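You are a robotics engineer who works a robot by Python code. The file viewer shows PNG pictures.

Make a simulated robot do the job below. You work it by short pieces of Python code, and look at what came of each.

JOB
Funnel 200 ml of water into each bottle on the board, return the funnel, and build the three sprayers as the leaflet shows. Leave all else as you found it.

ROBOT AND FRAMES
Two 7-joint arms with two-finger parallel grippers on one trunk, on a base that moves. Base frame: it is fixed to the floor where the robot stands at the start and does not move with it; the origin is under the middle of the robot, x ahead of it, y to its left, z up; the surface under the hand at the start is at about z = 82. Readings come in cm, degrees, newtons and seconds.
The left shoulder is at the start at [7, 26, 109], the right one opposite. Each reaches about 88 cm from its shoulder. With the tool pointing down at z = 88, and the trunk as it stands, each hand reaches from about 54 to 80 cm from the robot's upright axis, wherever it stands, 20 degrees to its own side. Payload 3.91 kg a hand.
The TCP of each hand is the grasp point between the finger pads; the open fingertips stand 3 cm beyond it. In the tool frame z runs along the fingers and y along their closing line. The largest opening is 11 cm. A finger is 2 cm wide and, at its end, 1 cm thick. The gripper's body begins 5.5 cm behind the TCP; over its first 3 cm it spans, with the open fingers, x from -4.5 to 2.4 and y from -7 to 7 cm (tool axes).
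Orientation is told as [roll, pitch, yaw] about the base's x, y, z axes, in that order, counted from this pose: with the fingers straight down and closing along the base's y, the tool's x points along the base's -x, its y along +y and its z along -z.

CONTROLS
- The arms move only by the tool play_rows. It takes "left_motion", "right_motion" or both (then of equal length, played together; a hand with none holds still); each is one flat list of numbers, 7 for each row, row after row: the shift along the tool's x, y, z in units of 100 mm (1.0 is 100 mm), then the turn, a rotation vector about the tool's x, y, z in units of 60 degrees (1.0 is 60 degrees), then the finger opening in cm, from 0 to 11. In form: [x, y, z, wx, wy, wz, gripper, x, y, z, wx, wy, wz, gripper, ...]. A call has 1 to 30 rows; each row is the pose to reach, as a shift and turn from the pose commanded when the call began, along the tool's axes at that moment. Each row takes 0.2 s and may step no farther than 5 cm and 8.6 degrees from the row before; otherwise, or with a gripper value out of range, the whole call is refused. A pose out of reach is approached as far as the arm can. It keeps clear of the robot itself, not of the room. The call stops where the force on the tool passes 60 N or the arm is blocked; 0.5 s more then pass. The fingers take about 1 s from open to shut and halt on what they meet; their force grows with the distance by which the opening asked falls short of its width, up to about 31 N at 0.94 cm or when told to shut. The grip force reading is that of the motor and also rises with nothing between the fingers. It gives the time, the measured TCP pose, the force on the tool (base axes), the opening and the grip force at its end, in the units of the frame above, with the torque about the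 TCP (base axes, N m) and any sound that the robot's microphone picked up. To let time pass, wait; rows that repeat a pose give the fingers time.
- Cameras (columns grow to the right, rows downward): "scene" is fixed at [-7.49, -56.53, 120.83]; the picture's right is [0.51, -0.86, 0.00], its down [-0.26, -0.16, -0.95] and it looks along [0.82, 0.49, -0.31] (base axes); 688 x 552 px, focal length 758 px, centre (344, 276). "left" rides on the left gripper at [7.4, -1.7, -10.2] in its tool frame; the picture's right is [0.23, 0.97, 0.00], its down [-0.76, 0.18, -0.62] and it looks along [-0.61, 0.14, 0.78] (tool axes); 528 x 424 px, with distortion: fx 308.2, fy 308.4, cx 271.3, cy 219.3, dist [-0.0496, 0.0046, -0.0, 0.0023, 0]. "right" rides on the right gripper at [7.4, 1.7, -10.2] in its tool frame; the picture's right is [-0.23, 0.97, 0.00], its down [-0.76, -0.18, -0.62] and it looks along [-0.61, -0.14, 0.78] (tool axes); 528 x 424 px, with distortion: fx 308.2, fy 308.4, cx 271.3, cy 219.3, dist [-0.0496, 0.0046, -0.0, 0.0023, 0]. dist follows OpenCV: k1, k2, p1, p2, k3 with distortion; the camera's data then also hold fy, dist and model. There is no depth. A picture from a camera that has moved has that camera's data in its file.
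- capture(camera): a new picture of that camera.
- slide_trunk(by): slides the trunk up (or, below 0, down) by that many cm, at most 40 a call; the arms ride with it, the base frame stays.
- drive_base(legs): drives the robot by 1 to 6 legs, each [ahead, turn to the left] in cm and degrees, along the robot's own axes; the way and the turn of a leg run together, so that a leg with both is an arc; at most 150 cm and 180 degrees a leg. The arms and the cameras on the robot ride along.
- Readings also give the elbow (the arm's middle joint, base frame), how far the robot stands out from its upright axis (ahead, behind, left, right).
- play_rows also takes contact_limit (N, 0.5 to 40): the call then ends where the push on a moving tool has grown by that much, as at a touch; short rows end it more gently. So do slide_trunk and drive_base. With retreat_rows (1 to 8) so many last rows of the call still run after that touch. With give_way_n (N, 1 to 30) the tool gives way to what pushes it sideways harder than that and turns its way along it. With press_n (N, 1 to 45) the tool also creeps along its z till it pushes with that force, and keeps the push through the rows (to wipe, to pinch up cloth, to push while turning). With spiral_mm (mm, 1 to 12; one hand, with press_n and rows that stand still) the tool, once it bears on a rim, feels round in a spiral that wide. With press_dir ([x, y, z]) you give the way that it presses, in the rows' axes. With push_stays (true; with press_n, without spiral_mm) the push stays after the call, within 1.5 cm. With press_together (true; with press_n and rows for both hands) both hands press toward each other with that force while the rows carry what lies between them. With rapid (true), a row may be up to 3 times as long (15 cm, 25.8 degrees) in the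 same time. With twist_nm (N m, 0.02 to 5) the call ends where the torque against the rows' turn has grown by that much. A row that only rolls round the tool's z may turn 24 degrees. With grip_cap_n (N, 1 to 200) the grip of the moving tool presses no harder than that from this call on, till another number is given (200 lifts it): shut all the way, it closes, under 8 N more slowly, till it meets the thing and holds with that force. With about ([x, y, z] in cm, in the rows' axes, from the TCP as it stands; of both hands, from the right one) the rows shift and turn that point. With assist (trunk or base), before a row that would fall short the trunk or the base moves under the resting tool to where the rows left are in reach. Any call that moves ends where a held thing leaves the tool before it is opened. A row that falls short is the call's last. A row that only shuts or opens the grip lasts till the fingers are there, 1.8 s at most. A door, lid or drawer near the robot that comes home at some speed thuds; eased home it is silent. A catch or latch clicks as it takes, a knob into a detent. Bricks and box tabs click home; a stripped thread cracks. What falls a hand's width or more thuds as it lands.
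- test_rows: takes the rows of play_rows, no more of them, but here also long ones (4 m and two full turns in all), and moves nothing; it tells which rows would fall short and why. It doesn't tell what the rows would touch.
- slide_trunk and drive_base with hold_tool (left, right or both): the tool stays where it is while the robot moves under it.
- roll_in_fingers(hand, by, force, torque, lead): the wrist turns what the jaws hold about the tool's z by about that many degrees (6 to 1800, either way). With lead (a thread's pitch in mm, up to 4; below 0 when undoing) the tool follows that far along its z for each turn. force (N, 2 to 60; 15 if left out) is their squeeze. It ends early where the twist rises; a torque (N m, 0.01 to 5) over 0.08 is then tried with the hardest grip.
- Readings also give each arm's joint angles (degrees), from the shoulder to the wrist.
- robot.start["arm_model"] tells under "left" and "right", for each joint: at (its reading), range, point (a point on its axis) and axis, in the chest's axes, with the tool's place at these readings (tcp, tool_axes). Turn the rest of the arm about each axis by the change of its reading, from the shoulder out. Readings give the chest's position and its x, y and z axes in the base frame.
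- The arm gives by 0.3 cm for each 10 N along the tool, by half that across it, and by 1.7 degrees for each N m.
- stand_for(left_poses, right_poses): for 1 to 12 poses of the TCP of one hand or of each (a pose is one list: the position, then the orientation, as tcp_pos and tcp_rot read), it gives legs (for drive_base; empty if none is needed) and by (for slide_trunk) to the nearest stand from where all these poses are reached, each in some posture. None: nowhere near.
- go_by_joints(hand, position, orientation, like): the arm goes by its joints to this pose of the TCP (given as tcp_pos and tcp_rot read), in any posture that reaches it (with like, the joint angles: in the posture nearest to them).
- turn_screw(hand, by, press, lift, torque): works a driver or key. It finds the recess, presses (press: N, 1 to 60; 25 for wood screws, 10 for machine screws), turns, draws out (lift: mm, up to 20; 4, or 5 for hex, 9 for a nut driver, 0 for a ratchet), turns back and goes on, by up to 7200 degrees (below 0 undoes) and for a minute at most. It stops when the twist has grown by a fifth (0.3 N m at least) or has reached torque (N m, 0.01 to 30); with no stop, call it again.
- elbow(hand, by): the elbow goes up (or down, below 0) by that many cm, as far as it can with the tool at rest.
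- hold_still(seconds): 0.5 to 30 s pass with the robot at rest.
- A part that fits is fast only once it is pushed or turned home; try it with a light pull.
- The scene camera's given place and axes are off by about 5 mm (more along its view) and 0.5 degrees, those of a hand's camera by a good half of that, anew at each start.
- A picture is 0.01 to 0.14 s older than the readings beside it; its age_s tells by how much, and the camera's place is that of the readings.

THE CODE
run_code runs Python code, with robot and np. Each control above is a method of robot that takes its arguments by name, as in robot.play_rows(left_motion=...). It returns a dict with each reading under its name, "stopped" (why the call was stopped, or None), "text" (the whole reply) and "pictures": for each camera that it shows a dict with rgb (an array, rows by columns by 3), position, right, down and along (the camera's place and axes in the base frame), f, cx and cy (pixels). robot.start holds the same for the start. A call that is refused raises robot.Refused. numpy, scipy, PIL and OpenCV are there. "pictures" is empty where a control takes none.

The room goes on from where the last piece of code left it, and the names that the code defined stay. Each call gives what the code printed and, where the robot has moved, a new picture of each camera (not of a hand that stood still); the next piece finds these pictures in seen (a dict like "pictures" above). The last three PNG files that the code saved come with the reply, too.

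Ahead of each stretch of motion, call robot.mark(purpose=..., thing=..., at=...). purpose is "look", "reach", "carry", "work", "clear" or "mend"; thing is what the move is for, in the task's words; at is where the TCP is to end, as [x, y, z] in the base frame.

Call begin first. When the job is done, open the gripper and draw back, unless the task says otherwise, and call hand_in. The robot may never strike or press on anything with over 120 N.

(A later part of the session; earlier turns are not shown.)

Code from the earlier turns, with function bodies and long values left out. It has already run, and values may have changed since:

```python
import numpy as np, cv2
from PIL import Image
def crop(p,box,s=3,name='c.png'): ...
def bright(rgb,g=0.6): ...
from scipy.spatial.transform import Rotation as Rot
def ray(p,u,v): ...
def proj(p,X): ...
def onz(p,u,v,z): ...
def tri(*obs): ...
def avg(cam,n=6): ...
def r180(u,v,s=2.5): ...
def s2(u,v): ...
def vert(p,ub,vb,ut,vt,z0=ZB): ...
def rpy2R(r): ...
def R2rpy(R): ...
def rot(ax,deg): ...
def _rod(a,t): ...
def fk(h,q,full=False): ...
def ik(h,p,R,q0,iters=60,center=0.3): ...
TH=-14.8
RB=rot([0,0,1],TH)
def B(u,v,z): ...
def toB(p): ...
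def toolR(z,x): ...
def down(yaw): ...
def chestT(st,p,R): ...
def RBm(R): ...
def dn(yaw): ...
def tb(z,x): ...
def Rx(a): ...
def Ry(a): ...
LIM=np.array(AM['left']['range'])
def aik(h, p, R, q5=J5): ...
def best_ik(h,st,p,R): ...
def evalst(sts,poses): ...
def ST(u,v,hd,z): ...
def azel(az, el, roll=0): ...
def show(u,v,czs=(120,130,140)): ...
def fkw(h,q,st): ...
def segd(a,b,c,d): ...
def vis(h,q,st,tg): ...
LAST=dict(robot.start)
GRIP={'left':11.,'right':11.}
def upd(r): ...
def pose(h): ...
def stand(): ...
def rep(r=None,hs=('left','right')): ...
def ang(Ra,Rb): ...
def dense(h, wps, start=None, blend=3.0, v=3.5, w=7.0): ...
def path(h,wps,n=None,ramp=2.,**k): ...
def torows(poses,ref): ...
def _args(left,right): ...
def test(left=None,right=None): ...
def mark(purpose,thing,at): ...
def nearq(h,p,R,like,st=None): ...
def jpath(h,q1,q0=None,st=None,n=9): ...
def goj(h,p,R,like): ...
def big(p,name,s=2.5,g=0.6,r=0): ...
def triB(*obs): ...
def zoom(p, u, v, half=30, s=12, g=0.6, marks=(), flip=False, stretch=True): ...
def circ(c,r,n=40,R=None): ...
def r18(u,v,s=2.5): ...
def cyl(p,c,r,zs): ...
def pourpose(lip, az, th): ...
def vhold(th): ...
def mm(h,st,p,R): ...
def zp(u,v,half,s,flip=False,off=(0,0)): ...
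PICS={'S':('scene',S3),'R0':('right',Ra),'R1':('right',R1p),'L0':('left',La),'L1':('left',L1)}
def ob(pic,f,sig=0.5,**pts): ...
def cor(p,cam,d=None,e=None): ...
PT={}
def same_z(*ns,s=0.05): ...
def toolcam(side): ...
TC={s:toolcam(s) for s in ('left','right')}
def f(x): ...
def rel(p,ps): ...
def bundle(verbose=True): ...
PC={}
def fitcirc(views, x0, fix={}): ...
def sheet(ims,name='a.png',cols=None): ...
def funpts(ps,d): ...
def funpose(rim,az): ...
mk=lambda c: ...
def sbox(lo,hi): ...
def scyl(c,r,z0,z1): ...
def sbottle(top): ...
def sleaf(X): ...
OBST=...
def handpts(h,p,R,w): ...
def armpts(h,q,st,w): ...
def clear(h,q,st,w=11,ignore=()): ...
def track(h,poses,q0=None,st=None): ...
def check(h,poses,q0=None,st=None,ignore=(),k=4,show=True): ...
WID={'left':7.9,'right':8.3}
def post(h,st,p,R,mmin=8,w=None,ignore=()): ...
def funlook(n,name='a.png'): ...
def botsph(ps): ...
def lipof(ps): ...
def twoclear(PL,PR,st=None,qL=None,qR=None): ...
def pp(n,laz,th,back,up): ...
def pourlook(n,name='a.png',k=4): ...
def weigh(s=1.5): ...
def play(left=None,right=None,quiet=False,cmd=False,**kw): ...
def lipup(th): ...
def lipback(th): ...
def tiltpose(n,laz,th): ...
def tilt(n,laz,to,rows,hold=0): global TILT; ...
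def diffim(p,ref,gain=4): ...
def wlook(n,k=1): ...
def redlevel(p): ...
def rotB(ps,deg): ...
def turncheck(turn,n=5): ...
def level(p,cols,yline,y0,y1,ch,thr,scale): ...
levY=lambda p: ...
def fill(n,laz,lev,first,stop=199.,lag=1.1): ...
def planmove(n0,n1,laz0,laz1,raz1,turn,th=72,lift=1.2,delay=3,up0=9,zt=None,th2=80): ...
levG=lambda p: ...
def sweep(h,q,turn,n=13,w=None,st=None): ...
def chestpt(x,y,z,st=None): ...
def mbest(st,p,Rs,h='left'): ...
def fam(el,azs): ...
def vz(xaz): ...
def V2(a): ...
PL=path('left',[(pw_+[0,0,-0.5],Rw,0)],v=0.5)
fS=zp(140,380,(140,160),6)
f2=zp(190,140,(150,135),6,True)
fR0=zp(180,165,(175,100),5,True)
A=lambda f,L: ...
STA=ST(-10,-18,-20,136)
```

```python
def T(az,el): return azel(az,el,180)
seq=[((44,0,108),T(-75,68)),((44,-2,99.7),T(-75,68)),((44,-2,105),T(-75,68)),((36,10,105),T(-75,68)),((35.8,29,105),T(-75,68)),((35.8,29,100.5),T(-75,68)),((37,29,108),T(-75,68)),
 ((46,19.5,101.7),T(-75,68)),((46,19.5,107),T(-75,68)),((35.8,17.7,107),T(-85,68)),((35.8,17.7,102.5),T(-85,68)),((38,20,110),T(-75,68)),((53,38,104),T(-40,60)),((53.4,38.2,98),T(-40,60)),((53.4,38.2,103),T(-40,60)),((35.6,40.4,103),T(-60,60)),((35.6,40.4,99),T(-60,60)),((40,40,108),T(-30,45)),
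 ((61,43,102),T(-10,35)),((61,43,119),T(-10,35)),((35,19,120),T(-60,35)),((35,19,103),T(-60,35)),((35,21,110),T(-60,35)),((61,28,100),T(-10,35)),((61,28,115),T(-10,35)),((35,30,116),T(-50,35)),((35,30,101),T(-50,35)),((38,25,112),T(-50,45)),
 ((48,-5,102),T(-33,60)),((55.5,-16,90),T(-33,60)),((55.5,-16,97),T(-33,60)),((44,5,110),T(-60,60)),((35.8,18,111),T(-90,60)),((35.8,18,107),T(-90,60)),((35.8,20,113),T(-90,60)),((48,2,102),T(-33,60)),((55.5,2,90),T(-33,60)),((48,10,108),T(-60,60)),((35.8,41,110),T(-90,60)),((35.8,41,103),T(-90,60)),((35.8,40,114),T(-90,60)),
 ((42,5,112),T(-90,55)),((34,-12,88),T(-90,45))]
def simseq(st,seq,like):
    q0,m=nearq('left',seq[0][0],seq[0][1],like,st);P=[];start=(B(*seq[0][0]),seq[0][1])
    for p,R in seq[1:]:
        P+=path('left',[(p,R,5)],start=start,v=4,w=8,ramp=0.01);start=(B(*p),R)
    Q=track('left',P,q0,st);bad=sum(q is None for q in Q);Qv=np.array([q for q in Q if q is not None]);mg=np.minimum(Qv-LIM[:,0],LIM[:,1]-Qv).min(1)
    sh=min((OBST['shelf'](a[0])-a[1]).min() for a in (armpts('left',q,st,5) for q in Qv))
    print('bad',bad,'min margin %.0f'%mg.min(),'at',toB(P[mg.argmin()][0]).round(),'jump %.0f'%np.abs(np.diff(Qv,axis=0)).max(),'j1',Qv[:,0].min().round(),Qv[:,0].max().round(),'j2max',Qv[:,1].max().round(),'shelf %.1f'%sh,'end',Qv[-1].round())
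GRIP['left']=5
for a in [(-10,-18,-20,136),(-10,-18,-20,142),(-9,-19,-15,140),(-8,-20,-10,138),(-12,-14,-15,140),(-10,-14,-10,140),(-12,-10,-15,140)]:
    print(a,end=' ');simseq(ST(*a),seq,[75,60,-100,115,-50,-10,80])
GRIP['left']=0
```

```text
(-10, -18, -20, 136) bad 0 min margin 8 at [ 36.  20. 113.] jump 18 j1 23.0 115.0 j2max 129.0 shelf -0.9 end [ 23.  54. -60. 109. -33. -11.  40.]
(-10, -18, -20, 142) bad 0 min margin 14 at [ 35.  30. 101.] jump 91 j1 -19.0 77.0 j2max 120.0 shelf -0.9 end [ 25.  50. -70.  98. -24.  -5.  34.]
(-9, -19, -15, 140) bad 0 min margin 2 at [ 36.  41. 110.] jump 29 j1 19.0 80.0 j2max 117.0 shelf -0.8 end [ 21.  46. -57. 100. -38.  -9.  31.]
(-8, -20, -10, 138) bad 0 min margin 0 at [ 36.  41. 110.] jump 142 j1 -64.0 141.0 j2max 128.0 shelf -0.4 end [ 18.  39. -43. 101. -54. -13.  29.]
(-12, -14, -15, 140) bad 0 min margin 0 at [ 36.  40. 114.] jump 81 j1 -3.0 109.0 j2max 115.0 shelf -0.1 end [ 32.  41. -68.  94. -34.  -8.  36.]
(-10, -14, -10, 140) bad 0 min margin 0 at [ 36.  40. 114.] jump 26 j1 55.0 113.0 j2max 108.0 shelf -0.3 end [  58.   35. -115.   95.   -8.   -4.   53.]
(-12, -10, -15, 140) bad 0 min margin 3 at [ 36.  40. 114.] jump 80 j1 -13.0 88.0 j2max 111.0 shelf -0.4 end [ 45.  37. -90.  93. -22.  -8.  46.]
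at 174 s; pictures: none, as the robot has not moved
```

```python
def mkseq(eb=60,eh=50):
  return [((44,0,108),T(-75,eb)),((44,-2,99.7),T(-75,eb)),((44,-2,105),T(-75,eb)),((36,10,105),T(-75,eb)),((35.8,29,105),T(-75,eb)),((35.8,29,100.5),T(-75,eb)),((37,29,108),T(-75,eb)),
 ((46,19.5,101.7),T(-75,eb)),((46,19.5,107),T(-75,eb)),((35.8,17.7,107),T(-85,eb)),((35.8,17.7,102.5),T(-85,eb)),((38,20,110),T(-75,eb)),((53,38,104),T(-40,eb)),((53.4,38.2,98),T(-40,eb)),((53.4,38.2,103),T(-40,eb)),((35.6,40.4,103),T(-60,eb)),((35.6,40.4,99),T(-60,eb)),((40,40,108),T(-30,45)),
 ((61,43,102),T(-10,30)),((61,43,119),T(-10,30)),((35,19,120),T(-75,30)),((35,19,103),T(-75,30)),((35,21,110),T(-70,30)),((61,28,100),T(-10,30)),((61,28,115),T(-10,30)),((35,30,116),T(-60,30)),((35,30,101),T(-60,30)),((38,25,112),T(-50,45)),
 ((47,-10,99),T(-33,eh)),((55.5,-16,90),T(-33,eh)),((55,-15,96),T(-33,eh)),((44,5,108),T(-60,eh)),((35.8,18,111),T(-90,eh)),((35.8,18,107),T(-90,eh)),((35.8,21,112),T(-90,eh)),((48,6,102),T(-33,eh)),((55.5,2,90),T(-33,eh)),((48,10,108),T(-60,eh)),((35.8,41,107),T(-90,eh)),((35.8,41,103),T(-90,eh)),((36,42,110),T(-90,eh)),
 ((42,5,112),T(-90,50)),((34,-12,88),T(-90,45)),((40,5,108),T(-90,45)),((35.8,48,103),T(-90,45))]
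GRIP['left']=5
for a in [(-13,5,-20,136),(-13,5,-20,142),(-13,0,-20,140),(-14,0,-28,140),(-16,4,-30,140),(-14,-5,-25,140),(-12,-5,-15,140),(-10,2,-11,140),(-14,-9,-28,138)]:
    print(a,end=' ');simseq(ST(*a),mkseq(),[55,45,-90,110,-30,-10,60])
GRIP['left']=0
```

```text
(-13, 5, -20, 136) bad 0 min margin 1 at [ 42.  11. 107.] jump 110 j1 -65.0 82.0 j2max 146.0 shelf 5.0 end [ 23.  99. -66.  93. -28.  48.  28.]
(-13, 5, -20, 142) bad 0 min margin 7 at [ 35.  19. 120.] jump 109 j1 -34.0 108.0 j2max 110.0 shelf 5.3 end [ -1.  92. -48.  86. -23.  47.  26.]
(-13, 0, -20, 140) bad 0 min margin 5 at [ 38.  22. 109.] jump 33 j1 40.0 98.0 j2max 111.0 shelf 3.1 end [  86.   93. -126.   77.  -42.   53.   12.]
(-14, 0, -28, 140) bad 0 min margin 1 at [ 35.  30. 101.] jump 23 j1 48.0 94.0 j2max 122.0 shelf 2.7 end [  49.  100. -110.   78.  -10.   59.   28.]
(-16, 4, -30, 140) bad 0 min margin 7 at [ 35.  19. 120.] jump 36 j1 10.0 116.0 j2max 114.0 shelf 3.2 end [  72.  102. -121.   82.  -27.   53.   22.]
(-14, -5, -25, 140) bad 0 min margin 10 at [ 48.  24. 105.] jump 81 j1 -56.0 71.0 j2max 115.0 shelf 5.2 end [  8.  95. -80.  67.  12.  68.  42.]
(-12, -5, -15, 140) bad 0 min margin 14 at [ 40.  18. 109.] jump 18 j1 33.0 81.0 j2max 107.0 shelf 4.3 end [ 60.  82. -96.  60. -61.  59.  -6.]
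(-10, 2, -11, 140) bad 0 min margin 7 at [ 35.  19. 120.] jump 95 j1 -45.0 77.0 j2max 90.0 shelf 5.3 end [ 42.  84. -71.  82. -53.  44.  12.]
(-14, -9, -28, 138) bad 0 min margin 12 at [ 42.  11. 107.] jump 64 j1 -17.0 70.0 j2max 121.0 shelf 3.9 end [  58.   97. -125.   57.   -2.   77.   30.]
at 174 s; pictures: none, as the robot has not moved
```

```python
p,R=pose('left');p0=toB(p);dz=RB.T@R[:,2];WID['left']=11;GRIP['left']=11
PL=[(p,R,11)]*2+path('left',[(p0-10*dz,R,11,0.7),((54,53,106),T(-22,25),9)],v=3,w=6,ramp=2.5,blend=4)
q=check('left',PL);t=test(PL)
mark('clear','water bottle',(54,53,106))
play(left=PL);L6=avg('left',4)
mark('reach','green bottle',(44,-2.5,99.7))
r=robot.slide_trunk(by=8.4);rep(r,())
if turncheck(33.5,8)>4:
    r=robot.drive_base(legs=[[0,33.5],[-13,0],[0,-37.8]]);rep(r);print('elbows',toB(LAST['left_elbow']),toB(LAST['right_elbow']))
```

```text
check left 15 rows margin 36 jump 9 end q [-19. 107. -52. 103.  48.   3.  93.] elbow [ 23.  60. 139.] | finger/tube1 3.1@10, cam/rail 3.4@0, cam/table 3.7@0, body/tube1 3.8@6
test(15 rows): every row is in reach
t 177.5 stopped: None
  > left joints allow a turn about the tool's z of: [270.0, -80.0]
  > stops so far: 1
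  left P [ 53.79  52.8  105.99] z [ 0.84 -0.34 -0.42] x [-0.39  0.16 -0.91] F [ 0.4 -0.1  0.5] T [-0.   -0.03 -0.01] w 8.99 0.1 q [-28. 109. -48. 102.  53.   2.  94.]
  stand [  0.08   0.14 131.68] hd -10.7
t 179.1 stopped: None
  > stops so far: 1
  stand [  0.19   0.26 139.99] hd -10.7
 turn clearance [(np.float64(13.6), ('finger', 'tube1')), (np.float64(5.1), ('finger', 'shelf'))]
t 184.0 stopped: None
  > stops so far: 1
  left P [ 45.33  43.63 114.38] z [ 0.81 -0.4  -0.42] x [-0.38  0.19 -0.91] F [ 0.3  0.4 -0.1] T [ 0.03 -0.03  0.02] w 8.99 0.0 q [-27. 109. -49. 102.  53.   2.  94.]
  right P [ 28.25 -16.86 121.64] z [ 0.49  0.41 -0.77] x [-0.59 -0.49 -0.64] F [ 0.8  0.5 -0.2] T [-0.01  0.02  0.01] w 11.02 0.1 q [101.  19. -96. 137. -61. -30. 148.]
  stand [-12.28  -4.88 140.02] hd -15.0
elbows [ 16.59  51.8  148.06] [ 19.89 -50.78 146.65]
at 184 s; pictures: scene, right, left
```

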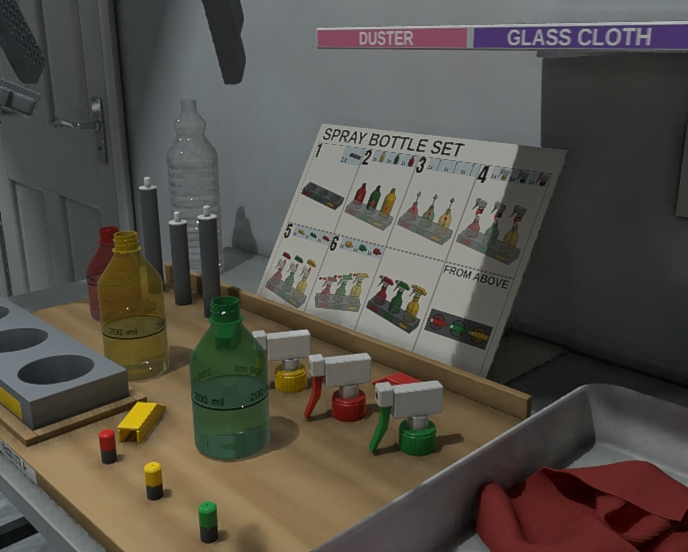

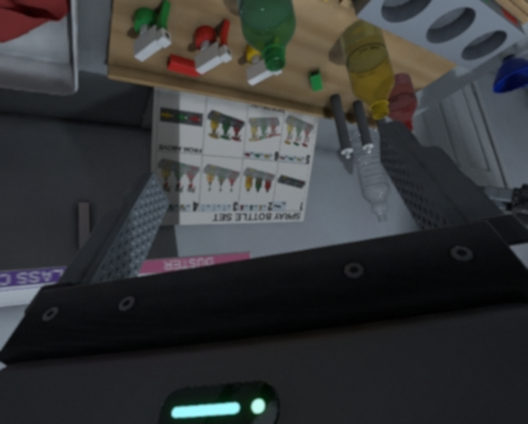

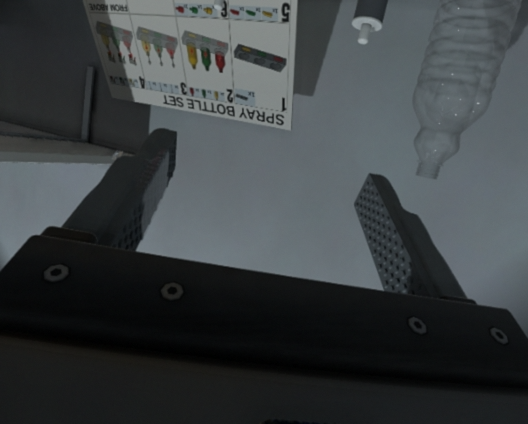

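```python
L7=avg('left',6);R14=avg('right',8)
HOLE={'Y':np.array([35.85,17.27,87.82]),'G':np.array([35.84,28.73,87.82]),'R':np.array([35.84,40.21,87.82])}
def tip(p,R,back=3.0): return np.array(p,float)-back*(RB.T@R[:,2])   # TCP for a fingertip centre at p
EB=68
def bgrip(top,az,el=EB): R=T(az,el);return tip(np.array(top)-[0,0,1.1],R),R
def bseq():
    s=[]
    for c,az0,az1 in (('G',-75,-75),('Y',-75,-85),('R',-45,-60)):
        n=PT['neck'+c];p,R=bgrip(n,az0);h=np.r_[HOLE[c][:2],n[2]];p2,R2=bgrip(h,az1)
        s+=[(p+[0,0,5],R),(p,R),(p+[0,0,5.2],R),(p2+[0,0,5.2],R2),(p2+[0,0,.7],R2),(p2+[0,0,5],R2)]
    return s
GRIP['left']=5
s=bseq();post('left',stand(),B(*s[0][0]),s[0][1],mmin=12,w=5)
for like in ([80,45,-120,105,-30,-10,70],[60,50,-90,105,-50,-10,70]): simseq(stand(),s,like)
GRIP['left']=9
```

```text
[ 100.   31. -131.  106.  -32.   -5.  100.] m16 elbow [ 38.  27. 144.] shelf 7.0 ('finger', 'botG') 3.8
   [  90.   36. -113.  105.  -46.   -8.   95.] m34 elbow [ 37.  30. 139.] shelf 7.0 ('finger', 'botG') 3.8
   [ 79.  38. -94. 104. -59. -12.  90.] m25 elbow [ 36.  31. 134.] shelf 7.0 ('finger', 'botG') 3.8
   [ 67.  38. -75. 102. -72. -17.  86.] m12 elbow [ 35.  31. 129.] shelf 7.0 ('finger', 'botG') 3.8
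bad 0 min margin 17 at [35. 41. 99.] jump 8 j1 82.0 99.0 j2max 96.0 shelf 6.9 end [  96.   96. -122.  105.  -48.    6.   52.]
bad 0 min margin 20 at [ 36.  18. 107.] jump 9 j1 65.0 79.0 j2max 95.0 shelf 6.9 end [  79.   95. -107.  105.  -44.    7.   53.]
at 184 s; pictures: none, as the robot has not moved
```

```python
pg,Rg=bgrip(PT['neckG'],-75);pa=pg+[0,0,5]
q1,m=nearq('left',pa,Rg,[82,38,-100,104,-55,-11,91]);print(q1,m);jpath('left',q1)
PL=path('left',[(pa+[0,4,2.5],Rg,6),(pa,Rg,5.5)],v=3.2,w=6,ramp=2.5);q=check('left',PL);simseq(stand(),s,q)
```

```text
[ 82.22  38.07 -99.81 104.42 -55.   -11.    91.75] 29.0
  tcp [ 45.  44. 114.] z [ 0.8 -0.4 -0.4] wrist [ 30.  51. 122.] elbow [ 17.  52. 148.]
  tcp [ 43.  44. 109.] z [ 0.8 -0.3 -0.5] wrist [ 28.  51. 118.] elbow [ 13.  54. 144.]
  tcp [ 42.  40. 102.] z [ 0.7 -0.4 -0.6] wrist [ 28.  47. 113.] elbow [ 12.  55. 138.]
  tcp [42. 33. 98.] z [ 0.6 -0.5 -0.6] wrist [ 30.  41. 110.] elbow [ 14.  54. 133.]
  tcp [43. 23. 95.] z [ 0.5 -0.6 -0.7] wrist [ 33.  34. 108.] elbow [ 17.  51. 128.]
  tcp [43. 13. 96.] z [ 0.3 -0.6 -0.7] wrist [ 36.  26. 109.] elbow [ 22.  47. 126.]
  tcp [42.  6. 98.] z [ 0.2 -0.6 -0.7] wrist [ 39.  18. 112.] elbow [ 28.  42. 126.]
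  tcp [ 42.   1. 101.] z [ 0.1 -0.5 -0.8] wrist [ 41.  11. 117.] elbow [ 33.  36. 130.]
  tcp [ 44.  -1. 105.] z [ 0.1 -0.4 -0.9] wrist [ 42.   5. 123.] elbow [ 37.  31. 135.]
 check left 17 rows margin 0 jump 123 end q [ 70.  38. -79. 103. -69. -16.  87.] elbow [ 35.  31. 130.] | finger/botG 3.8@16, finger/botY 6.8@9, body/shelf 7.0@16, w6/shelf 8.8@16
bad 0 min margin 15 at [ 44.  -1. 105.] jump 9 j1 46.0 70.0 j2max 95.0 shelf 6.9 end [ 51.  95. -83. 106. -40.   8.  55.]
at 184 s; pictures: none, as the robot has not moved
```

```python
post('left',stand(),*pose('left'),mmin=5,w=9)
for pv,az,el in (((44,22,119),-60,55),((44,14,117),-70,60),((45,28,118),-50,45)):
    R_=T(az,el);print(pv);post('left',stand(),B(*pv),R_,mmin=12,w=9)
    q1,m=nearq('left',pv,R_,[60,65,-90,110,-50,-10,70]);print(q1,m);jpath('left',q1,n=6)
    check('left',path('left',[(pa,Rg,5.5)],start=(B(*pv),R_)),q1)
```

```text
[ 135.  120. -135.  104.  -32.    6.   63.] m12 elbow [  0.  54. 126.] shelf 42.9 ('finger', 'tube1') 16.5
   [ 117.  112. -134.  105.  -14.    8.   70.] m13 elbow [  1.  56. 133.] shelf 42.9 ('finger', 'tube1') 16.5
   [ 151.  128. -132.  103.  -50.    2.   57.] m15 elbow [  1.  51. 120.] shelf 43.0 ('finger', 'tube1') 16.5
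   [  99.  107. -127.  105.   -0.    9.   75.] m20 elbow [  3.  56. 137.] shelf 42.9 ('finger', 'tube1') 16.5
   [ 165.  135. -126.  101.  -68.   -4.   51.] m5 elbow [  4.  47. 115.] shelf 43.0 ('finger', 'tube1') 16.5
   [  81.  104. -117.  105.    9.    8.   78.] m30 elbow [  5.  56. 140.] shelf 42.9 ('finger', 'tube1') 16.5
   [  62.  102. -105.  105.   16.    8.   81.] m39 elbow [  6.  56. 142.] shelf 42.9 ('finger', 'tube1') 16.5
   [ 43. 102. -91. 105.  23.   7.  83.] m39 elbow [  8.  56. 143.] shelf 43.0 ('finger', 'tube1') 16.5
   [ 25. 102. -79. 104.  29.   7.  86.] m40 elbow [ 10.  55. 145.] shelf 43.0 ('finger', 'tube1') 16.5
   [  7. 103. -66. 104.  36.   6.  88.] m40 elbow [ 11.  55. 146.] shelf 43.0 ('finger', 'tube1') 16.5
   [-12. 105. -56. 103.  44.   4.  91.] m40 elbow [ 14.  53. 147.] shelf 43.0 ('finger', 'tube1') 16.5
   [-30. 110. -47. 102.  54.   1.  95.] m30 elbow [ 17.  52. 148.] shelf 43.0 ('finger', 'tube1') 16.5
   [-48. 117. -44. 101.  70.  -4.  99.] m14 elbow [ 22.  49. 148.] shelf 43.0 ('finger', 'tube1') 16.5
   [-53.  64.  45. 105. -23.   7.  66.] m13 elbow [  0.  55. 129.] shelf 43.0 ('finger', 'tube1') 16.5
   [-36.  56.  46. 104. -42.   4.  60.] m30 elbow [  0.  52. 123.] shelf 43.0 ('finger', 'tube1') 16.5
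   [-22.  48.  51. 102. -60.  -1.  53.] m24 elbow [  2.  49. 118.] shelf 43.0 ('finger', 'tube1') 16.5
(44, 22, 119)
   [ 125.   79. -130.  120.  -47.    6.   87.] m17 elbow [ 19.  51. 144.] shelf 25.4 ('finger', 'botY') 16.1
   [ 110.   80. -111.  119.  -52.    5.   86.] m25 elbow [ 19.  52. 142.] shelf 25.4 ('finger', 'botY') 16.0
   [ 94.  81. -92. 119. -56.   5.  85.] m25 elbow [ 19.  52. 141.] shelf 25.4 ('finger', 'botY') 16.0
   [ 78.  80. -74. 119. -60.   4.  85.] m24 elbow [ 20.  52. 139.] shelf 25.4 ('finger', 'botY') 16.0
   [ 62.  79. -54. 119. -65.   3.  84.] m19 elbow [ 20.  51. 137.] shelf 25.4 ('finger', 'botY') 16.0
   [ 48.  76. -35. 118. -72.   2.  83.] m12 elbow [ 20.  51. 135.] shelf 25.4 ('finger', 'botY') 16.0
   [-30. 125.  -4. 121.  -7.   8.  93.] m22 elbow [ 22.  45. 157.] shelf 25.4 ('finger', 'botY') 16.1
   [-31. 113.  11. 120. -26.   8.  90.] m24 elbow [ 20.  49. 152.] shelf 25.4 ('finger', 'botY') 16.1
   [-40. 105.  30. 120. -39.   7.  88.] m24 elbow [ 20.  51. 147.] shelf 25.4 ('finger', 'botY') 16.1
   [-54. 102.  48. 120. -46.   6.  87.] m12 elbow [ 19.  51. 144.] shelf 25.4 ('finger', 'botY') 16.1
   [128.  16. 135. 119.  61.   4. 104.] m12 elbow [ 33.  23. 161.] shelf 25.4 ('finger', 'botY') 16.1
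[ 77.93  80.47 -73.66 119.08 -60.     4.2   84.71] 24.000000000000007
  tcp [ 45.  44. 114.] z [ 0.8 -0.4 -0.4] wrist [ 30.  51. 122.] elbow [ 17.  52. 148.]
  tcp [ 45.  42. 112.] z [ 0.8 -0.4 -0.5] wrist [ 31.  49. 122.] elbow [ 13.  54. 146.]
  tcp [ 46.  37. 111.] z [ 0.7 -0.5 -0.6] wrist [ 33.  45. 122.] elbow [ 12.  55. 143.]
  tcp [ 46.  30. 112.] z [ 0.5 -0.5 -0.6] wrist [ 35.  40. 124.] elbow [ 13.  55. 140.]
  tcp [ 45.  24. 114.] z [ 0.4 -0.6 -0.7] wrist [ 38.  35. 128.] elbow [ 16.  53. 138.]
  tcp [ 44.  22. 119.] z [ 0.3 -0.5 -0.8] wrist [ 39.  31. 135.] elbow [ 20.  52. 139.]
 check left 10 rows margin 19 jump 5 end q [ 73.  38. -85. 103. -65. -14.  88.] elbow [ 36.  31. 131.] | finger/botG 3.8@9, body/shelf 7.0@9, w6/shelf 8.8@9, w7/shelf 9.7@9
(44, 14, 117)
   [ 112.   65. -120.  119.  -46.    4.   89.] m25 elbow [ 27.  46. 145.] shelf 19.0 ('finger', 'botY') 13.9
   [  99.   67. -102.  118.  -55.    3.   87.] m26 elbow [ 27.  46. 142.] shelf 19.0 ('finger', 'botY') 13.9
   [ 86.  67. -84. 118. -63.   2.  86.] m21 elbow [ 27.  46. 139.] shelf 19.0 ('finger', 'botY') 13.9
   [ 72.  65. -65. 117. -72.   0.  85.] m12 elbow [ 27.  46. 136.] shelf 19.0 ('finger', 'botY') 13.9
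   [-46. 130.  18. 120. -16.   6.  94.] m17 elbow [ 28.  40. 155.] shelf 19.0 ('finger', 'botY') 14.0
   [-54. 122.  36. 119. -32.   6.  91.] m12 elbow [ 27.  44. 151.] shelf 19.0 ('finger', 'botY') 14.0
   [121.  -0. 135. 118.  67.   1. 108.] m12 elbow [ 34.  12. 158.] shelf 18.9 ('finger', 'botY') 13.9
[ 82.28  66.72 -78.94 117.81 -65.     1.38  85.92] 19.0
  tcp [ 45.  44. 114.] z [ 0.8 -0.4 -0.4] wrist [ 30.  51. 122.] elbow [ 17.  52. 148.]
  tcp [ 45.  41. 110.] z [ 0.8 -0.4 -0.5] wrist [ 30.  49. 120.] elbow [ 13.  54. 144.]
  tcp [ 45.  34. 107.] z [ 0.6 -0.5 -0.6] wrist [ 33.  43. 118.] elbow [ 13.  55. 139.]
  tcp [ 45.  24. 108.] z [ 0.5 -0.6 -0.6] wrist [ 36.  36. 120.] elbow [ 16.  53. 135.]
  tcp [ 44.  17. 111.] z [ 0.3 -0.6 -0.7] wrist [ 39.  29. 125.] elbow [ 21.  50. 135.]
  tcp [ 44.  14. 117.] z [ 0.2 -0.5 -0.9] wrist [ 41.  23. 133.] elbow [ 27.  46. 138.]
 check left 8 rows margin 19 jump 5 end q [ 73.  38. -85. 103. -65. -14.  88.] elbow [ 36.  31. 131.] | finger/botG 3.8@7, body/shelf 7.0@7, w6/shelf 8.8@7, w7/shelf 9.7@7
(45, 28, 118)
   [ 125.   92. -130.  117.  -42.    5.   80.] m17 elbow [ 13.  55. 139.] shelf 29.2 ('finger', 'botY') 15.6
   [ 101.   92. -107.  117.  -40.    5.   81.] m27 elbow [ 13.  55. 139.] shelf 29.2 ('finger', 'botY') 15.6
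   [ 80.  92. -87. 117. -39.   5.  81.] m27 elbow [ 13.  55. 140.] shelf 29.2 ('finger', 'botY') 15.6
   [ 60.  92. -68. 117. -38.   5.  81.] m27 elbow [ 13.  55. 140.] shelf 29.2 ('finger', 'botY') 15.6
   [ 38.  92. -47. 117. -36.   5.  81.] m27 elbow [ 13.  55. 141.] shelf 29.2 ('finger', 'botY') 15.6
   [ 19.  94. -30. 117. -34.   5.  82.] m27 elbow [ 13.  54. 142.] shelf 29.2 ('finger', 'botY') 15.6
   [-33. 131. -30. 117.  29.   6.  95.] m16 elbow [ 23.  43. 158.] shelf 29.2 ('finger', 'botY') 15.6
   [-24. 120. -23. 118.  10.   7.  91.] m26 elbow [ 19.  48. 155.] shelf 29.2 ('finger', 'botY') 15.6
   [  1.  98. -18. 117. -27.   6.  83.] m27 elbow [ 14.  54. 144.] shelf 29.2 ('finger', 'botY') 15.6
   [-14. 109. -17. 118.  -8.   7.  87.] m26 elbow [ 16.  52. 151.] shelf 29.2 ('finger', 'botY') 15.6
   [-12.  81.  16. 116. -53.   3.  78.] m28 elbow [ 13.  54. 134.] shelf 29.2 ('finger', 'botY') 15.6
   [  2.  69.  17. 115. -72.  -1.  75.] m12 elbow [ 14.  52. 128.] shelf 29.2 ('finger', 'botY') 15.6
   [-32.  86.  29. 117. -44.   4.  80.] m27 elbow [ 13.  55. 138.] shelf 29.2 ('finger', 'botY') 15.6
   [130.  31. 135. 116.  63.   1. 101.] m12 elbow [ 31.  33. 158.] shelf 29.2 ('finger', 'botY') 15.6
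[ 69.71  91.78 -77.42 117.   -38.5    4.92  80.86] 27.003034880738127
  tcp [ 45.  44. 114.] z [ 0.8 -0.4 -0.4] wrist [ 30.  51. 122.] elbow [ 17.  52. 148.]
  tcp [ 46.  43. 114.] z [ 0.8 -0.4 -0.5] wrist [ 31.  50. 123.] elbow [ 13.  54. 147.]
  tcp [ 46.  40. 113.] z [ 0.7 -0.4 -0.5] wrist [ 32.  48. 124.] elbow [ 11.  55. 146.]
  tcp [ 46.  36. 114.] z [ 0.7 -0.5 -0.6] wrist [ 34.  45. 125.] elbow [ 11.  55. 143.]
  tcp [ 46.  31. 115.] z [ 0.6 -0.5 -0.6] wrist [ 35.  41. 128.] elbow [ 11.  55. 141.]
  tcp [ 45.  28. 118.] z [ 0.5 -0.5 -0.7] wrist [ 36.  38. 131.] elbow [ 13.  55. 140.]
 check left 12 rows margin 16 jump 10 end q [ 70.  38. -80. 103. -68. -16.  87.] elbow [ 36.  31. 130.] | finger/botG 3.8@11, body/shelf 7.0@11, w6/shelf 8.8@11, finger/botY 8.9@5
at 184 s; pictures: none, as the robot has not moved
```

```python
pv=(44,16,116);R_=T(-70,60)
q1,m=nearq('left',pv,R_,[103,68,-108,118,-52,3,87]);print(q1,m);jpath('left',q1,n=6)
mark('reach','green bottle',pg)
goj('left',pv,R_,q1);L8=avg('left',6)
PL=path('left',[(pa,Rg,5.5)],v=3.2,w=6,ramp=2.5);q=check('left',PL)
play(left=PL)
L9=avg('left',6);S14=avg('scene',6);P9=pose('left')
c=cor(L9,'left');c8=cor(L8,'left')
mk=lambda c:[proj(c,circ(PT['neckG'],1.28)),proj(c,circ(PT['neckY'],1.28))]+[proj(c,B(*PT[n])) for n in ('nozR','nozY','nozG','hhY','hhR','hhG')]
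Image.fromarray(zoom(L9,264,140,(264,140),3,flip=True,marks=mk(c))).save('a.png')
Image.fromarray(zoom(L8,264,140,(264,140),3,flip=True,marks=mk(c8))).save('b.png')
```

```text
[ 101.9    68.94 -108.14  117.49  -52.      4.03   84.1 ] 26.506003021374752
  tcp [ 45.  44. 114.] z [ 0.8 -0.4 -0.4] wrist [ 30.  51. 122.] elbow [ 17.  52. 148.]
  tcp [ 44.  42. 110.] z [ 0.8 -0.4 -0.5] wrist [ 29.  50. 120.] elbow [ 12.  54. 145.]
  tcp [ 44.  35. 107.] z [ 0.7 -0.5 -0.6] wrist [ 32.  44. 118.] elbow [ 12.  55. 139.]
  tcp [ 44.  25. 107.] z [ 0.5 -0.6 -0.6] wrist [ 35.  37. 119.] elbow [ 16.  53. 136.]
  tcp [ 44.  17. 110.] z [ 0.3 -0.6 -0.7] wrist [ 39.  30. 124.] elbow [ 21.  50. 137.]
  tcp [ 44.  16. 116.] z [ 0.2 -0.5 -0.9] wrist [ 41.  25. 132.] elbow [ 26.  47. 142.]
t 189.4 stopped: None
  > stops so far: 1
  left P [ 44.06  16.01 115.96] z [ 0.17 -0.47 -0.86] x [-0.3   0.81 -0.5 ] F [ 1.  -0.2 -0.1] T [-0.   -0.02  0.01] w 8.99 0.1 q [ 102.   69. -108.  117.  -52.    4.   84.]
  stand [-12.32  -5.07 139.9 ] hd -14.9
 check left 9 rows margin 27 jump 5 end q [  89.   37. -111.  105.  -48.   -9.   94.] elbow [ 37.  30. 138.] | finger/botG 3.8@8, body/shelf 7.0@8, w6/shelf 9.0@8, w7/shelf 9.7@8
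t 191.7 stopped: None
  > left joints allow a turn about the tool's z of: [270.0, -80.0]
  > stops so far: 1
  left P [ 43.72  -1.42 105.13] z [ 0.1  -0.36 -0.93] x [-0.24  0.9  -0.37] F [ 0.4 -1.1  0.2] T [ 0.01 -0.01 -0.02] w 5.61 0.1 q [  88.   37. -110.  105.  -48.   -9.   94.]
  stand [-12.22  -5.2  140.17] hd -14.9
code15:15: RuntimeWarning: invalid value encountered in cast
  else: cv2.polylines(im,[(pts*16).round().astype(np.int32)],False,(255,0,255),1,cv2.LINE_AA,4)
at 192 s; pictures: scene, left, a.png, b.png
```

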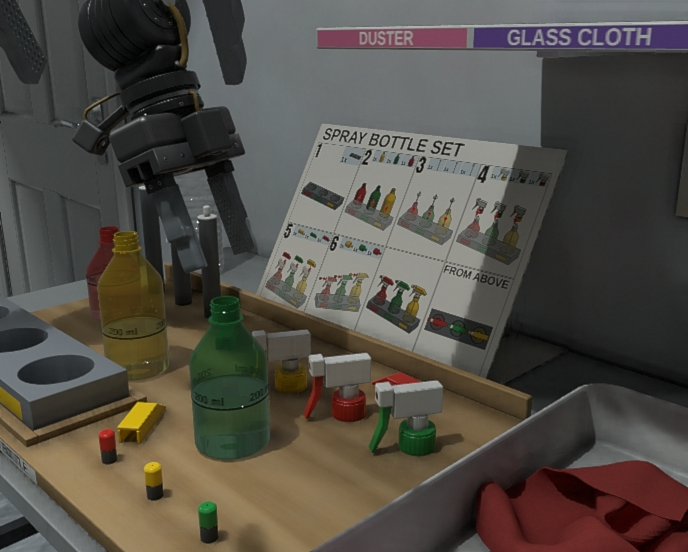

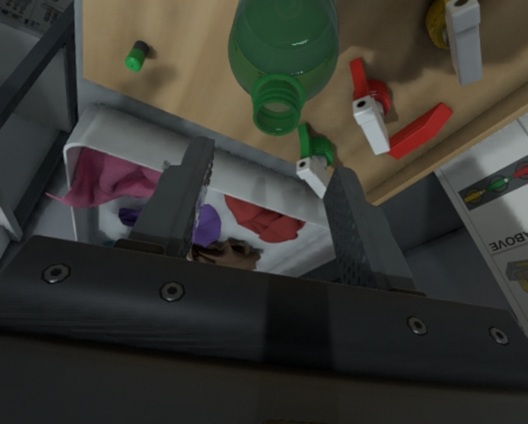

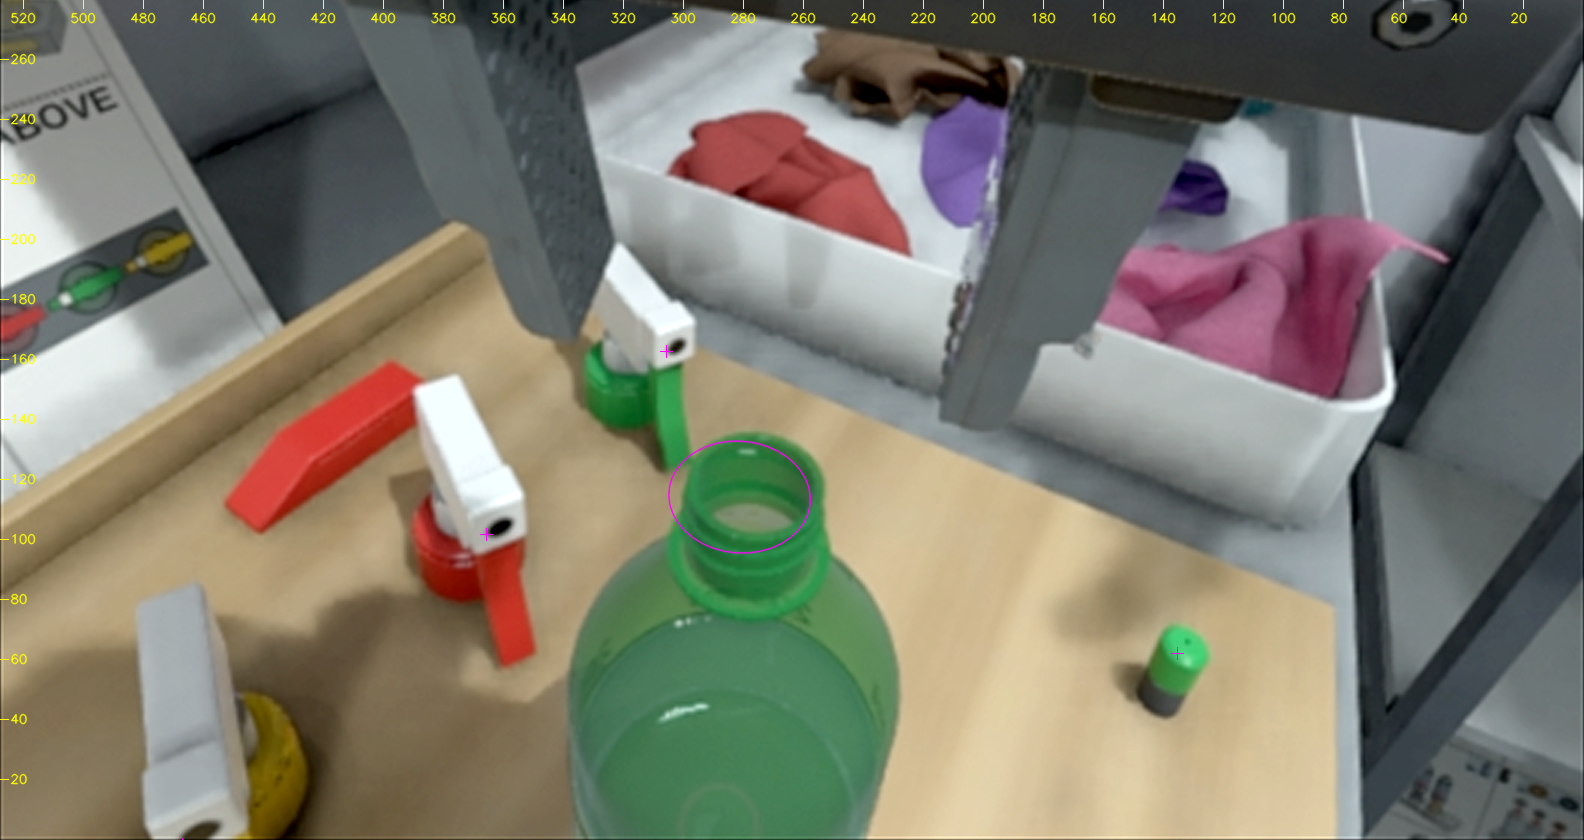

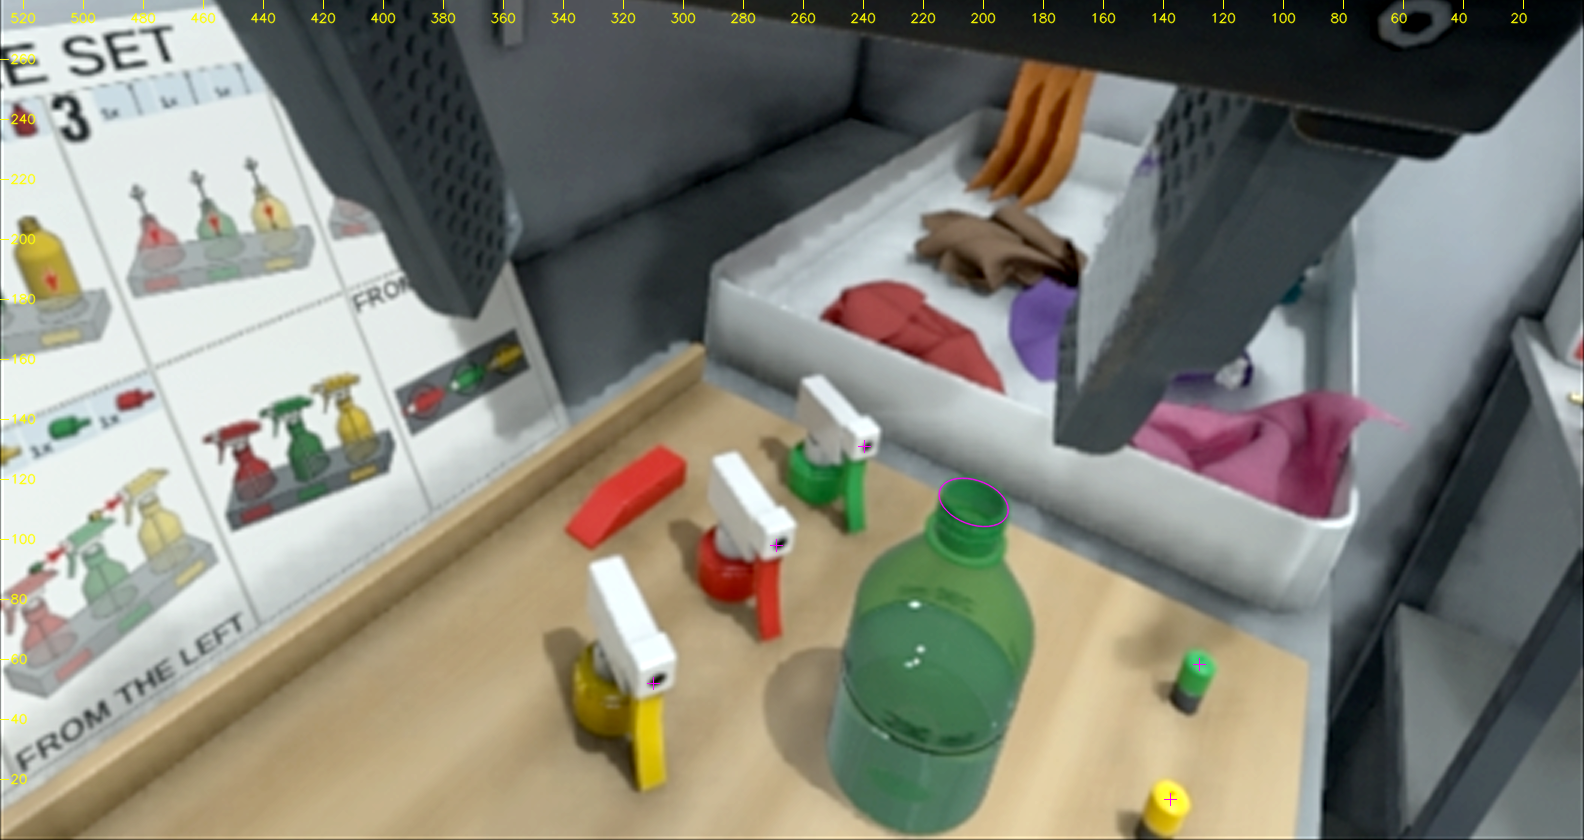

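```python
PICS.update(L8=('left',L8),L9=('left',L9));f=zp(264,140,(264,140),3,True)
ob('L9',f,0.6,hhG=(677,346),hhR=(500,526),hhY=(202,833),nozG=(1187,641),neckG=(754,489))
ob('L8',f,0.6,hhG=(867,444),hhR=(780,542),hhY=(657,680),nozG=(1201,659),nozY=(1173,794),neckG=(973,502))
bundle()
for k in ('L8','L9','L4','L1'): print(k,toB(PC[k]['position']-cor(PICS[k][1],'left')['position']))
print('cam in tool',rel(L9,P9))
cs=cor(S14,'scene');w=LAST['left_width']/2
mk=[proj(cs,P9[0]+P9[1]@np.array([a*.985,b*w,3])) for a in (1,-1) for b in (1,-1)]
Image.fromarray(zoom(S14,222,262,(50,45),10,marks=mk+[proj(cs,circ(PT['neckG'],1.28))])).save('a.png')
```

```text
scene [-0.26 -0.09 -0.67  0.32 -0.23  0.36] +- [0.14 0.13 0.2  0.1  0.1  0.14]
left [-0.06  0.07  0.38 -0.    0.15  0.06] +- [0.05 0.04 0.05 0.12 0.13 0.11]
right [ 0.28  0.32 -0.12 -0.05  0.31 -0.2 ] +- [0.04 0.04 0.05 0.09 0.09 0.08]
rms px 0.33 worst [('R2', 'tabC', [0.5, 1.9]), ('R2', 'rkFR', [-1.1, 0.2]), ('R1', 'rkBL', [1.0, -0.4]), ('R2', 'nozR', [-1.0, 0.3]), ('R2', 'rkFL', [1.0, 0.3])] tool [[0.9, 0.3], [0.6, 0.6], [-0.4, 0.2], [-1.0, -0.6], [0.2, 0.0], [0.6, 0.4], [-0.5, -0.7], [-1.3, 0.1], [-0.5, -1.0], [0.5, -0.3], [0.6, -1.4], [-1.4, 0.1]]
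disc1 [ 62.81  42.74 100.18]; disc2 [62.82 35.27 96.13]; disc3 [62.83 27.81 98.13]; hhG [ 52.42 -13.62  89.78]; hhR [52.42 -4.42 89.81]; hhY [52.41  4.74 89.79]; holeG [35.76 28.65 87.83]; holeR [35.78 40.13 87.83]; holeY [35.75 17.18 87.85]; leaf [ 86.4   30.31 108.37]; neckG [44.04 -2.51 98.27]; neckR [53.66 37.96 96.4 ]; neckY [ 46.08  18.95 100.39]; nozG [ 33.95 -13.18  86.82]; nozR [33.9   2.81 86.83]; nozY [33.93 -5.19 86.84]; nub1 [ 62.83  42.75 101.55]; nub2 [62.84 35.32 97.55]; nub3 [62.88 27.87 99.51]; rkBL [40.82 45.66 87.83]; rkBR [40.98 11.73 87.83]; rkFL [30.62 45.5  87.8 ]; rkFR [30.75 11.71 87.8 ]; tabC [26.91 62.49 81.63]; wbtop [ 76.94  52.52 111.47]
L8 [-0.   -0.01  0.02]
L9 [ 0.11  0.14 -0.04]
L4 [-0.02 -0.03  0.04]
L1 [0.02 0.04 0.01]
cam in tool [  7.49  -1.86 -10.06]
at 192 s; pictures: a.png
```

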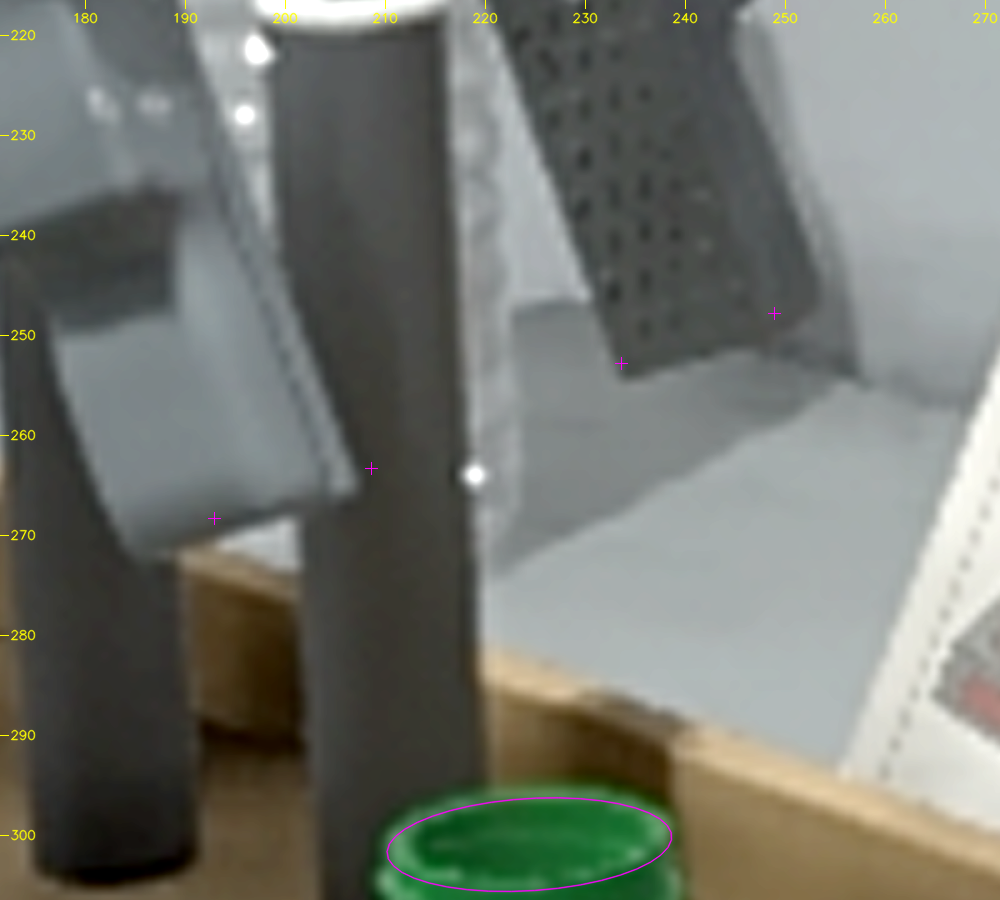

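```python
EST={};VAR={}
def rawpose(h): return np.array(LAST[h+'_tcp_pos'],float),rpy2R(LAST[h+'_tcp_rot'])
def measpose(h):
    p,R=rawpose(h);c=robot.capture(camera=h)['pictures'][h]
    A_=np.stack([c['right'],c['down'],c['along']],1);Rc=A_@np.stack([TC[h][k] for k in ('right','down','along')],1).T
    R2=R@Rot.from_rotvec(0.5*Rot.from_matrix(R.T@Rc).as_rotvec()).as_matrix()
    return (p+c['position']-R2@TC[h]['position'])/2,R2
def reset(h): EST[h]=measpose(h);VAR[h]=0.065**2
def pose(h): return EST[h] if h in EST else rawpose(h)
def fuse(h,cmd,q=0.035):
    p,R=measpose(h);F=np.linalg.norm(LAST[h+'_contact_force'])
    v=VAR.get(h,1)+q*q;k=v/(v+0.065**2) if F<4.5 else 0.
    EST[h]=(cmd[0]+k*(p-cmd[0]),cmd[1]@Rot.from_rotvec(k*Rot.from_matrix(cmd[1].T@R).as_rotvec()).as_matrix());VAR[h]=(1-k)*v
    return toB(p-cmd[0])
def play(left=None,right=None,quiet=False,**kw):
    d,n=_args(left,right);ref={h:pose(h) for h in d};m=int(np.ceil(n/30));sz=int(np.ceil(n/m))
    for i in range(0,n,sz):
        r=robot.play_rows(**{h+'_motion':torows(d[h][i:i+sz],ref[h]) for h in d},**kw);upd(r)
        for h in d: ref[h]=d[h][i:i+sz][-1][:2];GRIP[h]=d[h][i:i+sz][-1][2]
        if r['stopped'] or 'leant' in r['text']: break
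    odd=r['stopped'] or 'out of reach' in r['text'] or 'leant' in r['text'] or any(k in kw for k in ('press_n','give_way_n'))
    for h in d:
        if odd: reset(h)
        else: e=fuse(h,ref[h]);print('  meas-cmd',e) if not quiet else None
    if not quiet: rep(r,tuple(d))
    return r
def rep(r=None,hs=('left','right')):
    if r is not None:
        upd(r);print('t',r.get('clock'),'stopped:',r['stopped'])
        known=('clock','left_','right_','trunk travel','robot x','stands out','chest ','stops so far','left joints allow','right joints allow','stopped ')
        for l in r['text'].split('\n'):
            if l.strip() and not l.startswith(known): print('  >',l)
    for h in hs:
        p,R=pose(h);Rb=RB.T@R
        print(' ',h,'P',toB(p),'z',Rb[:,2].round(3),'F',toB(LAST[h+'_contact_force']).round(1),'T',toB(LAST[h+'_ft_torque']),'w',LAST[h+'_width'],LAST[h+'_gripper_force'],'q',np.round(LAST[h+'_joint angles']))
    s=stand();print('  stand',toB([s[0],s[1],s[3]]),'hd %.1f'%(s[2]-TH))
def look(h='left',n=6):
    # averaged picture, placed by the filtered pose and the calibrated mount
    p=avg(h,n);pt,R=pose(h);q=dict(p);q['position']=pt+R@TC[h]['position']
    for k in ('right','down','along'): q[k]=R@TC[h][k]
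    q['pose']=(pt,R);c=cor(q,h);c['raw']=q;return c
def slook(n=6): return cor(avg('scene',n),'scene')
def goj(h,p,R,like):
    r=robot.go_by_joints(hand=h,position=[float(x) for x in B(*p)],orientation=[float(x) for x in R2rpy(R)],like=[float(x) for x in like]);upd(r);VAR[h]=0.05**2;fuse(h,(B(*p),R));rep(r,(h,));return r
def grip(w,h='left',n=1,**kw):
    p,R=pose(h);return play(**{h:[(p,R,w)]*n},**kw)
# start the filter from the pose that the landmarks gave
c=PC['L9'];tc=cor(TC['left'],'left');R=np.stack([c[k] for k in ('right','down','along')],1)@np.stack([tc[k] for k in ('right','down','along')],1).T
pl=c['position']-R@tc['position'];print(toB(pl),toB(measpose('left')[0]),toB(rawpose('left')[0]))
reset('left');EST['left']=((pl+EST['left'][0])/2,EST['left'][1]);reset('right')
HOLE={c:np.array([PT['hole'+c][0]+.03,PT['hole'+c][1]+.03,87.83]) for c in 'YGR'}
pg,Rg=bgrip(PT['neckG'],-75)
mark('reach','green bottle',pg)
play(left=path('left',[(pg,Rg,5.5)],v=1.5))
c=look();Image.fromarray(zoom(c,264,170,(120,90),5,flip=True,marks=[proj(c,circ(PT['neckG'],1.28))])).save('a.png')
```

```text
[ 43.7   -1.29 104.96] [ 43.65  -1.43 105.07] [ 43.72  -1.42 105.13]
  meas-cmd [ 0.04 -0.13 -0.07]
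t 193.1 stopped: None
  left P [43.77 -1.49 99.91] z [ 0.1  -0.36 -0.93] F [ 0.7 -0.2 -0.6] T [ 0.01 -0.02 -0.01] w 5.61 0.0 q [  82.   35. -111.  100.  -44.  -12.   89.]
  stand [-12.22  -5.2  140.17] hd -14.9
at 193 s; pictures: scene, left, a.png
```

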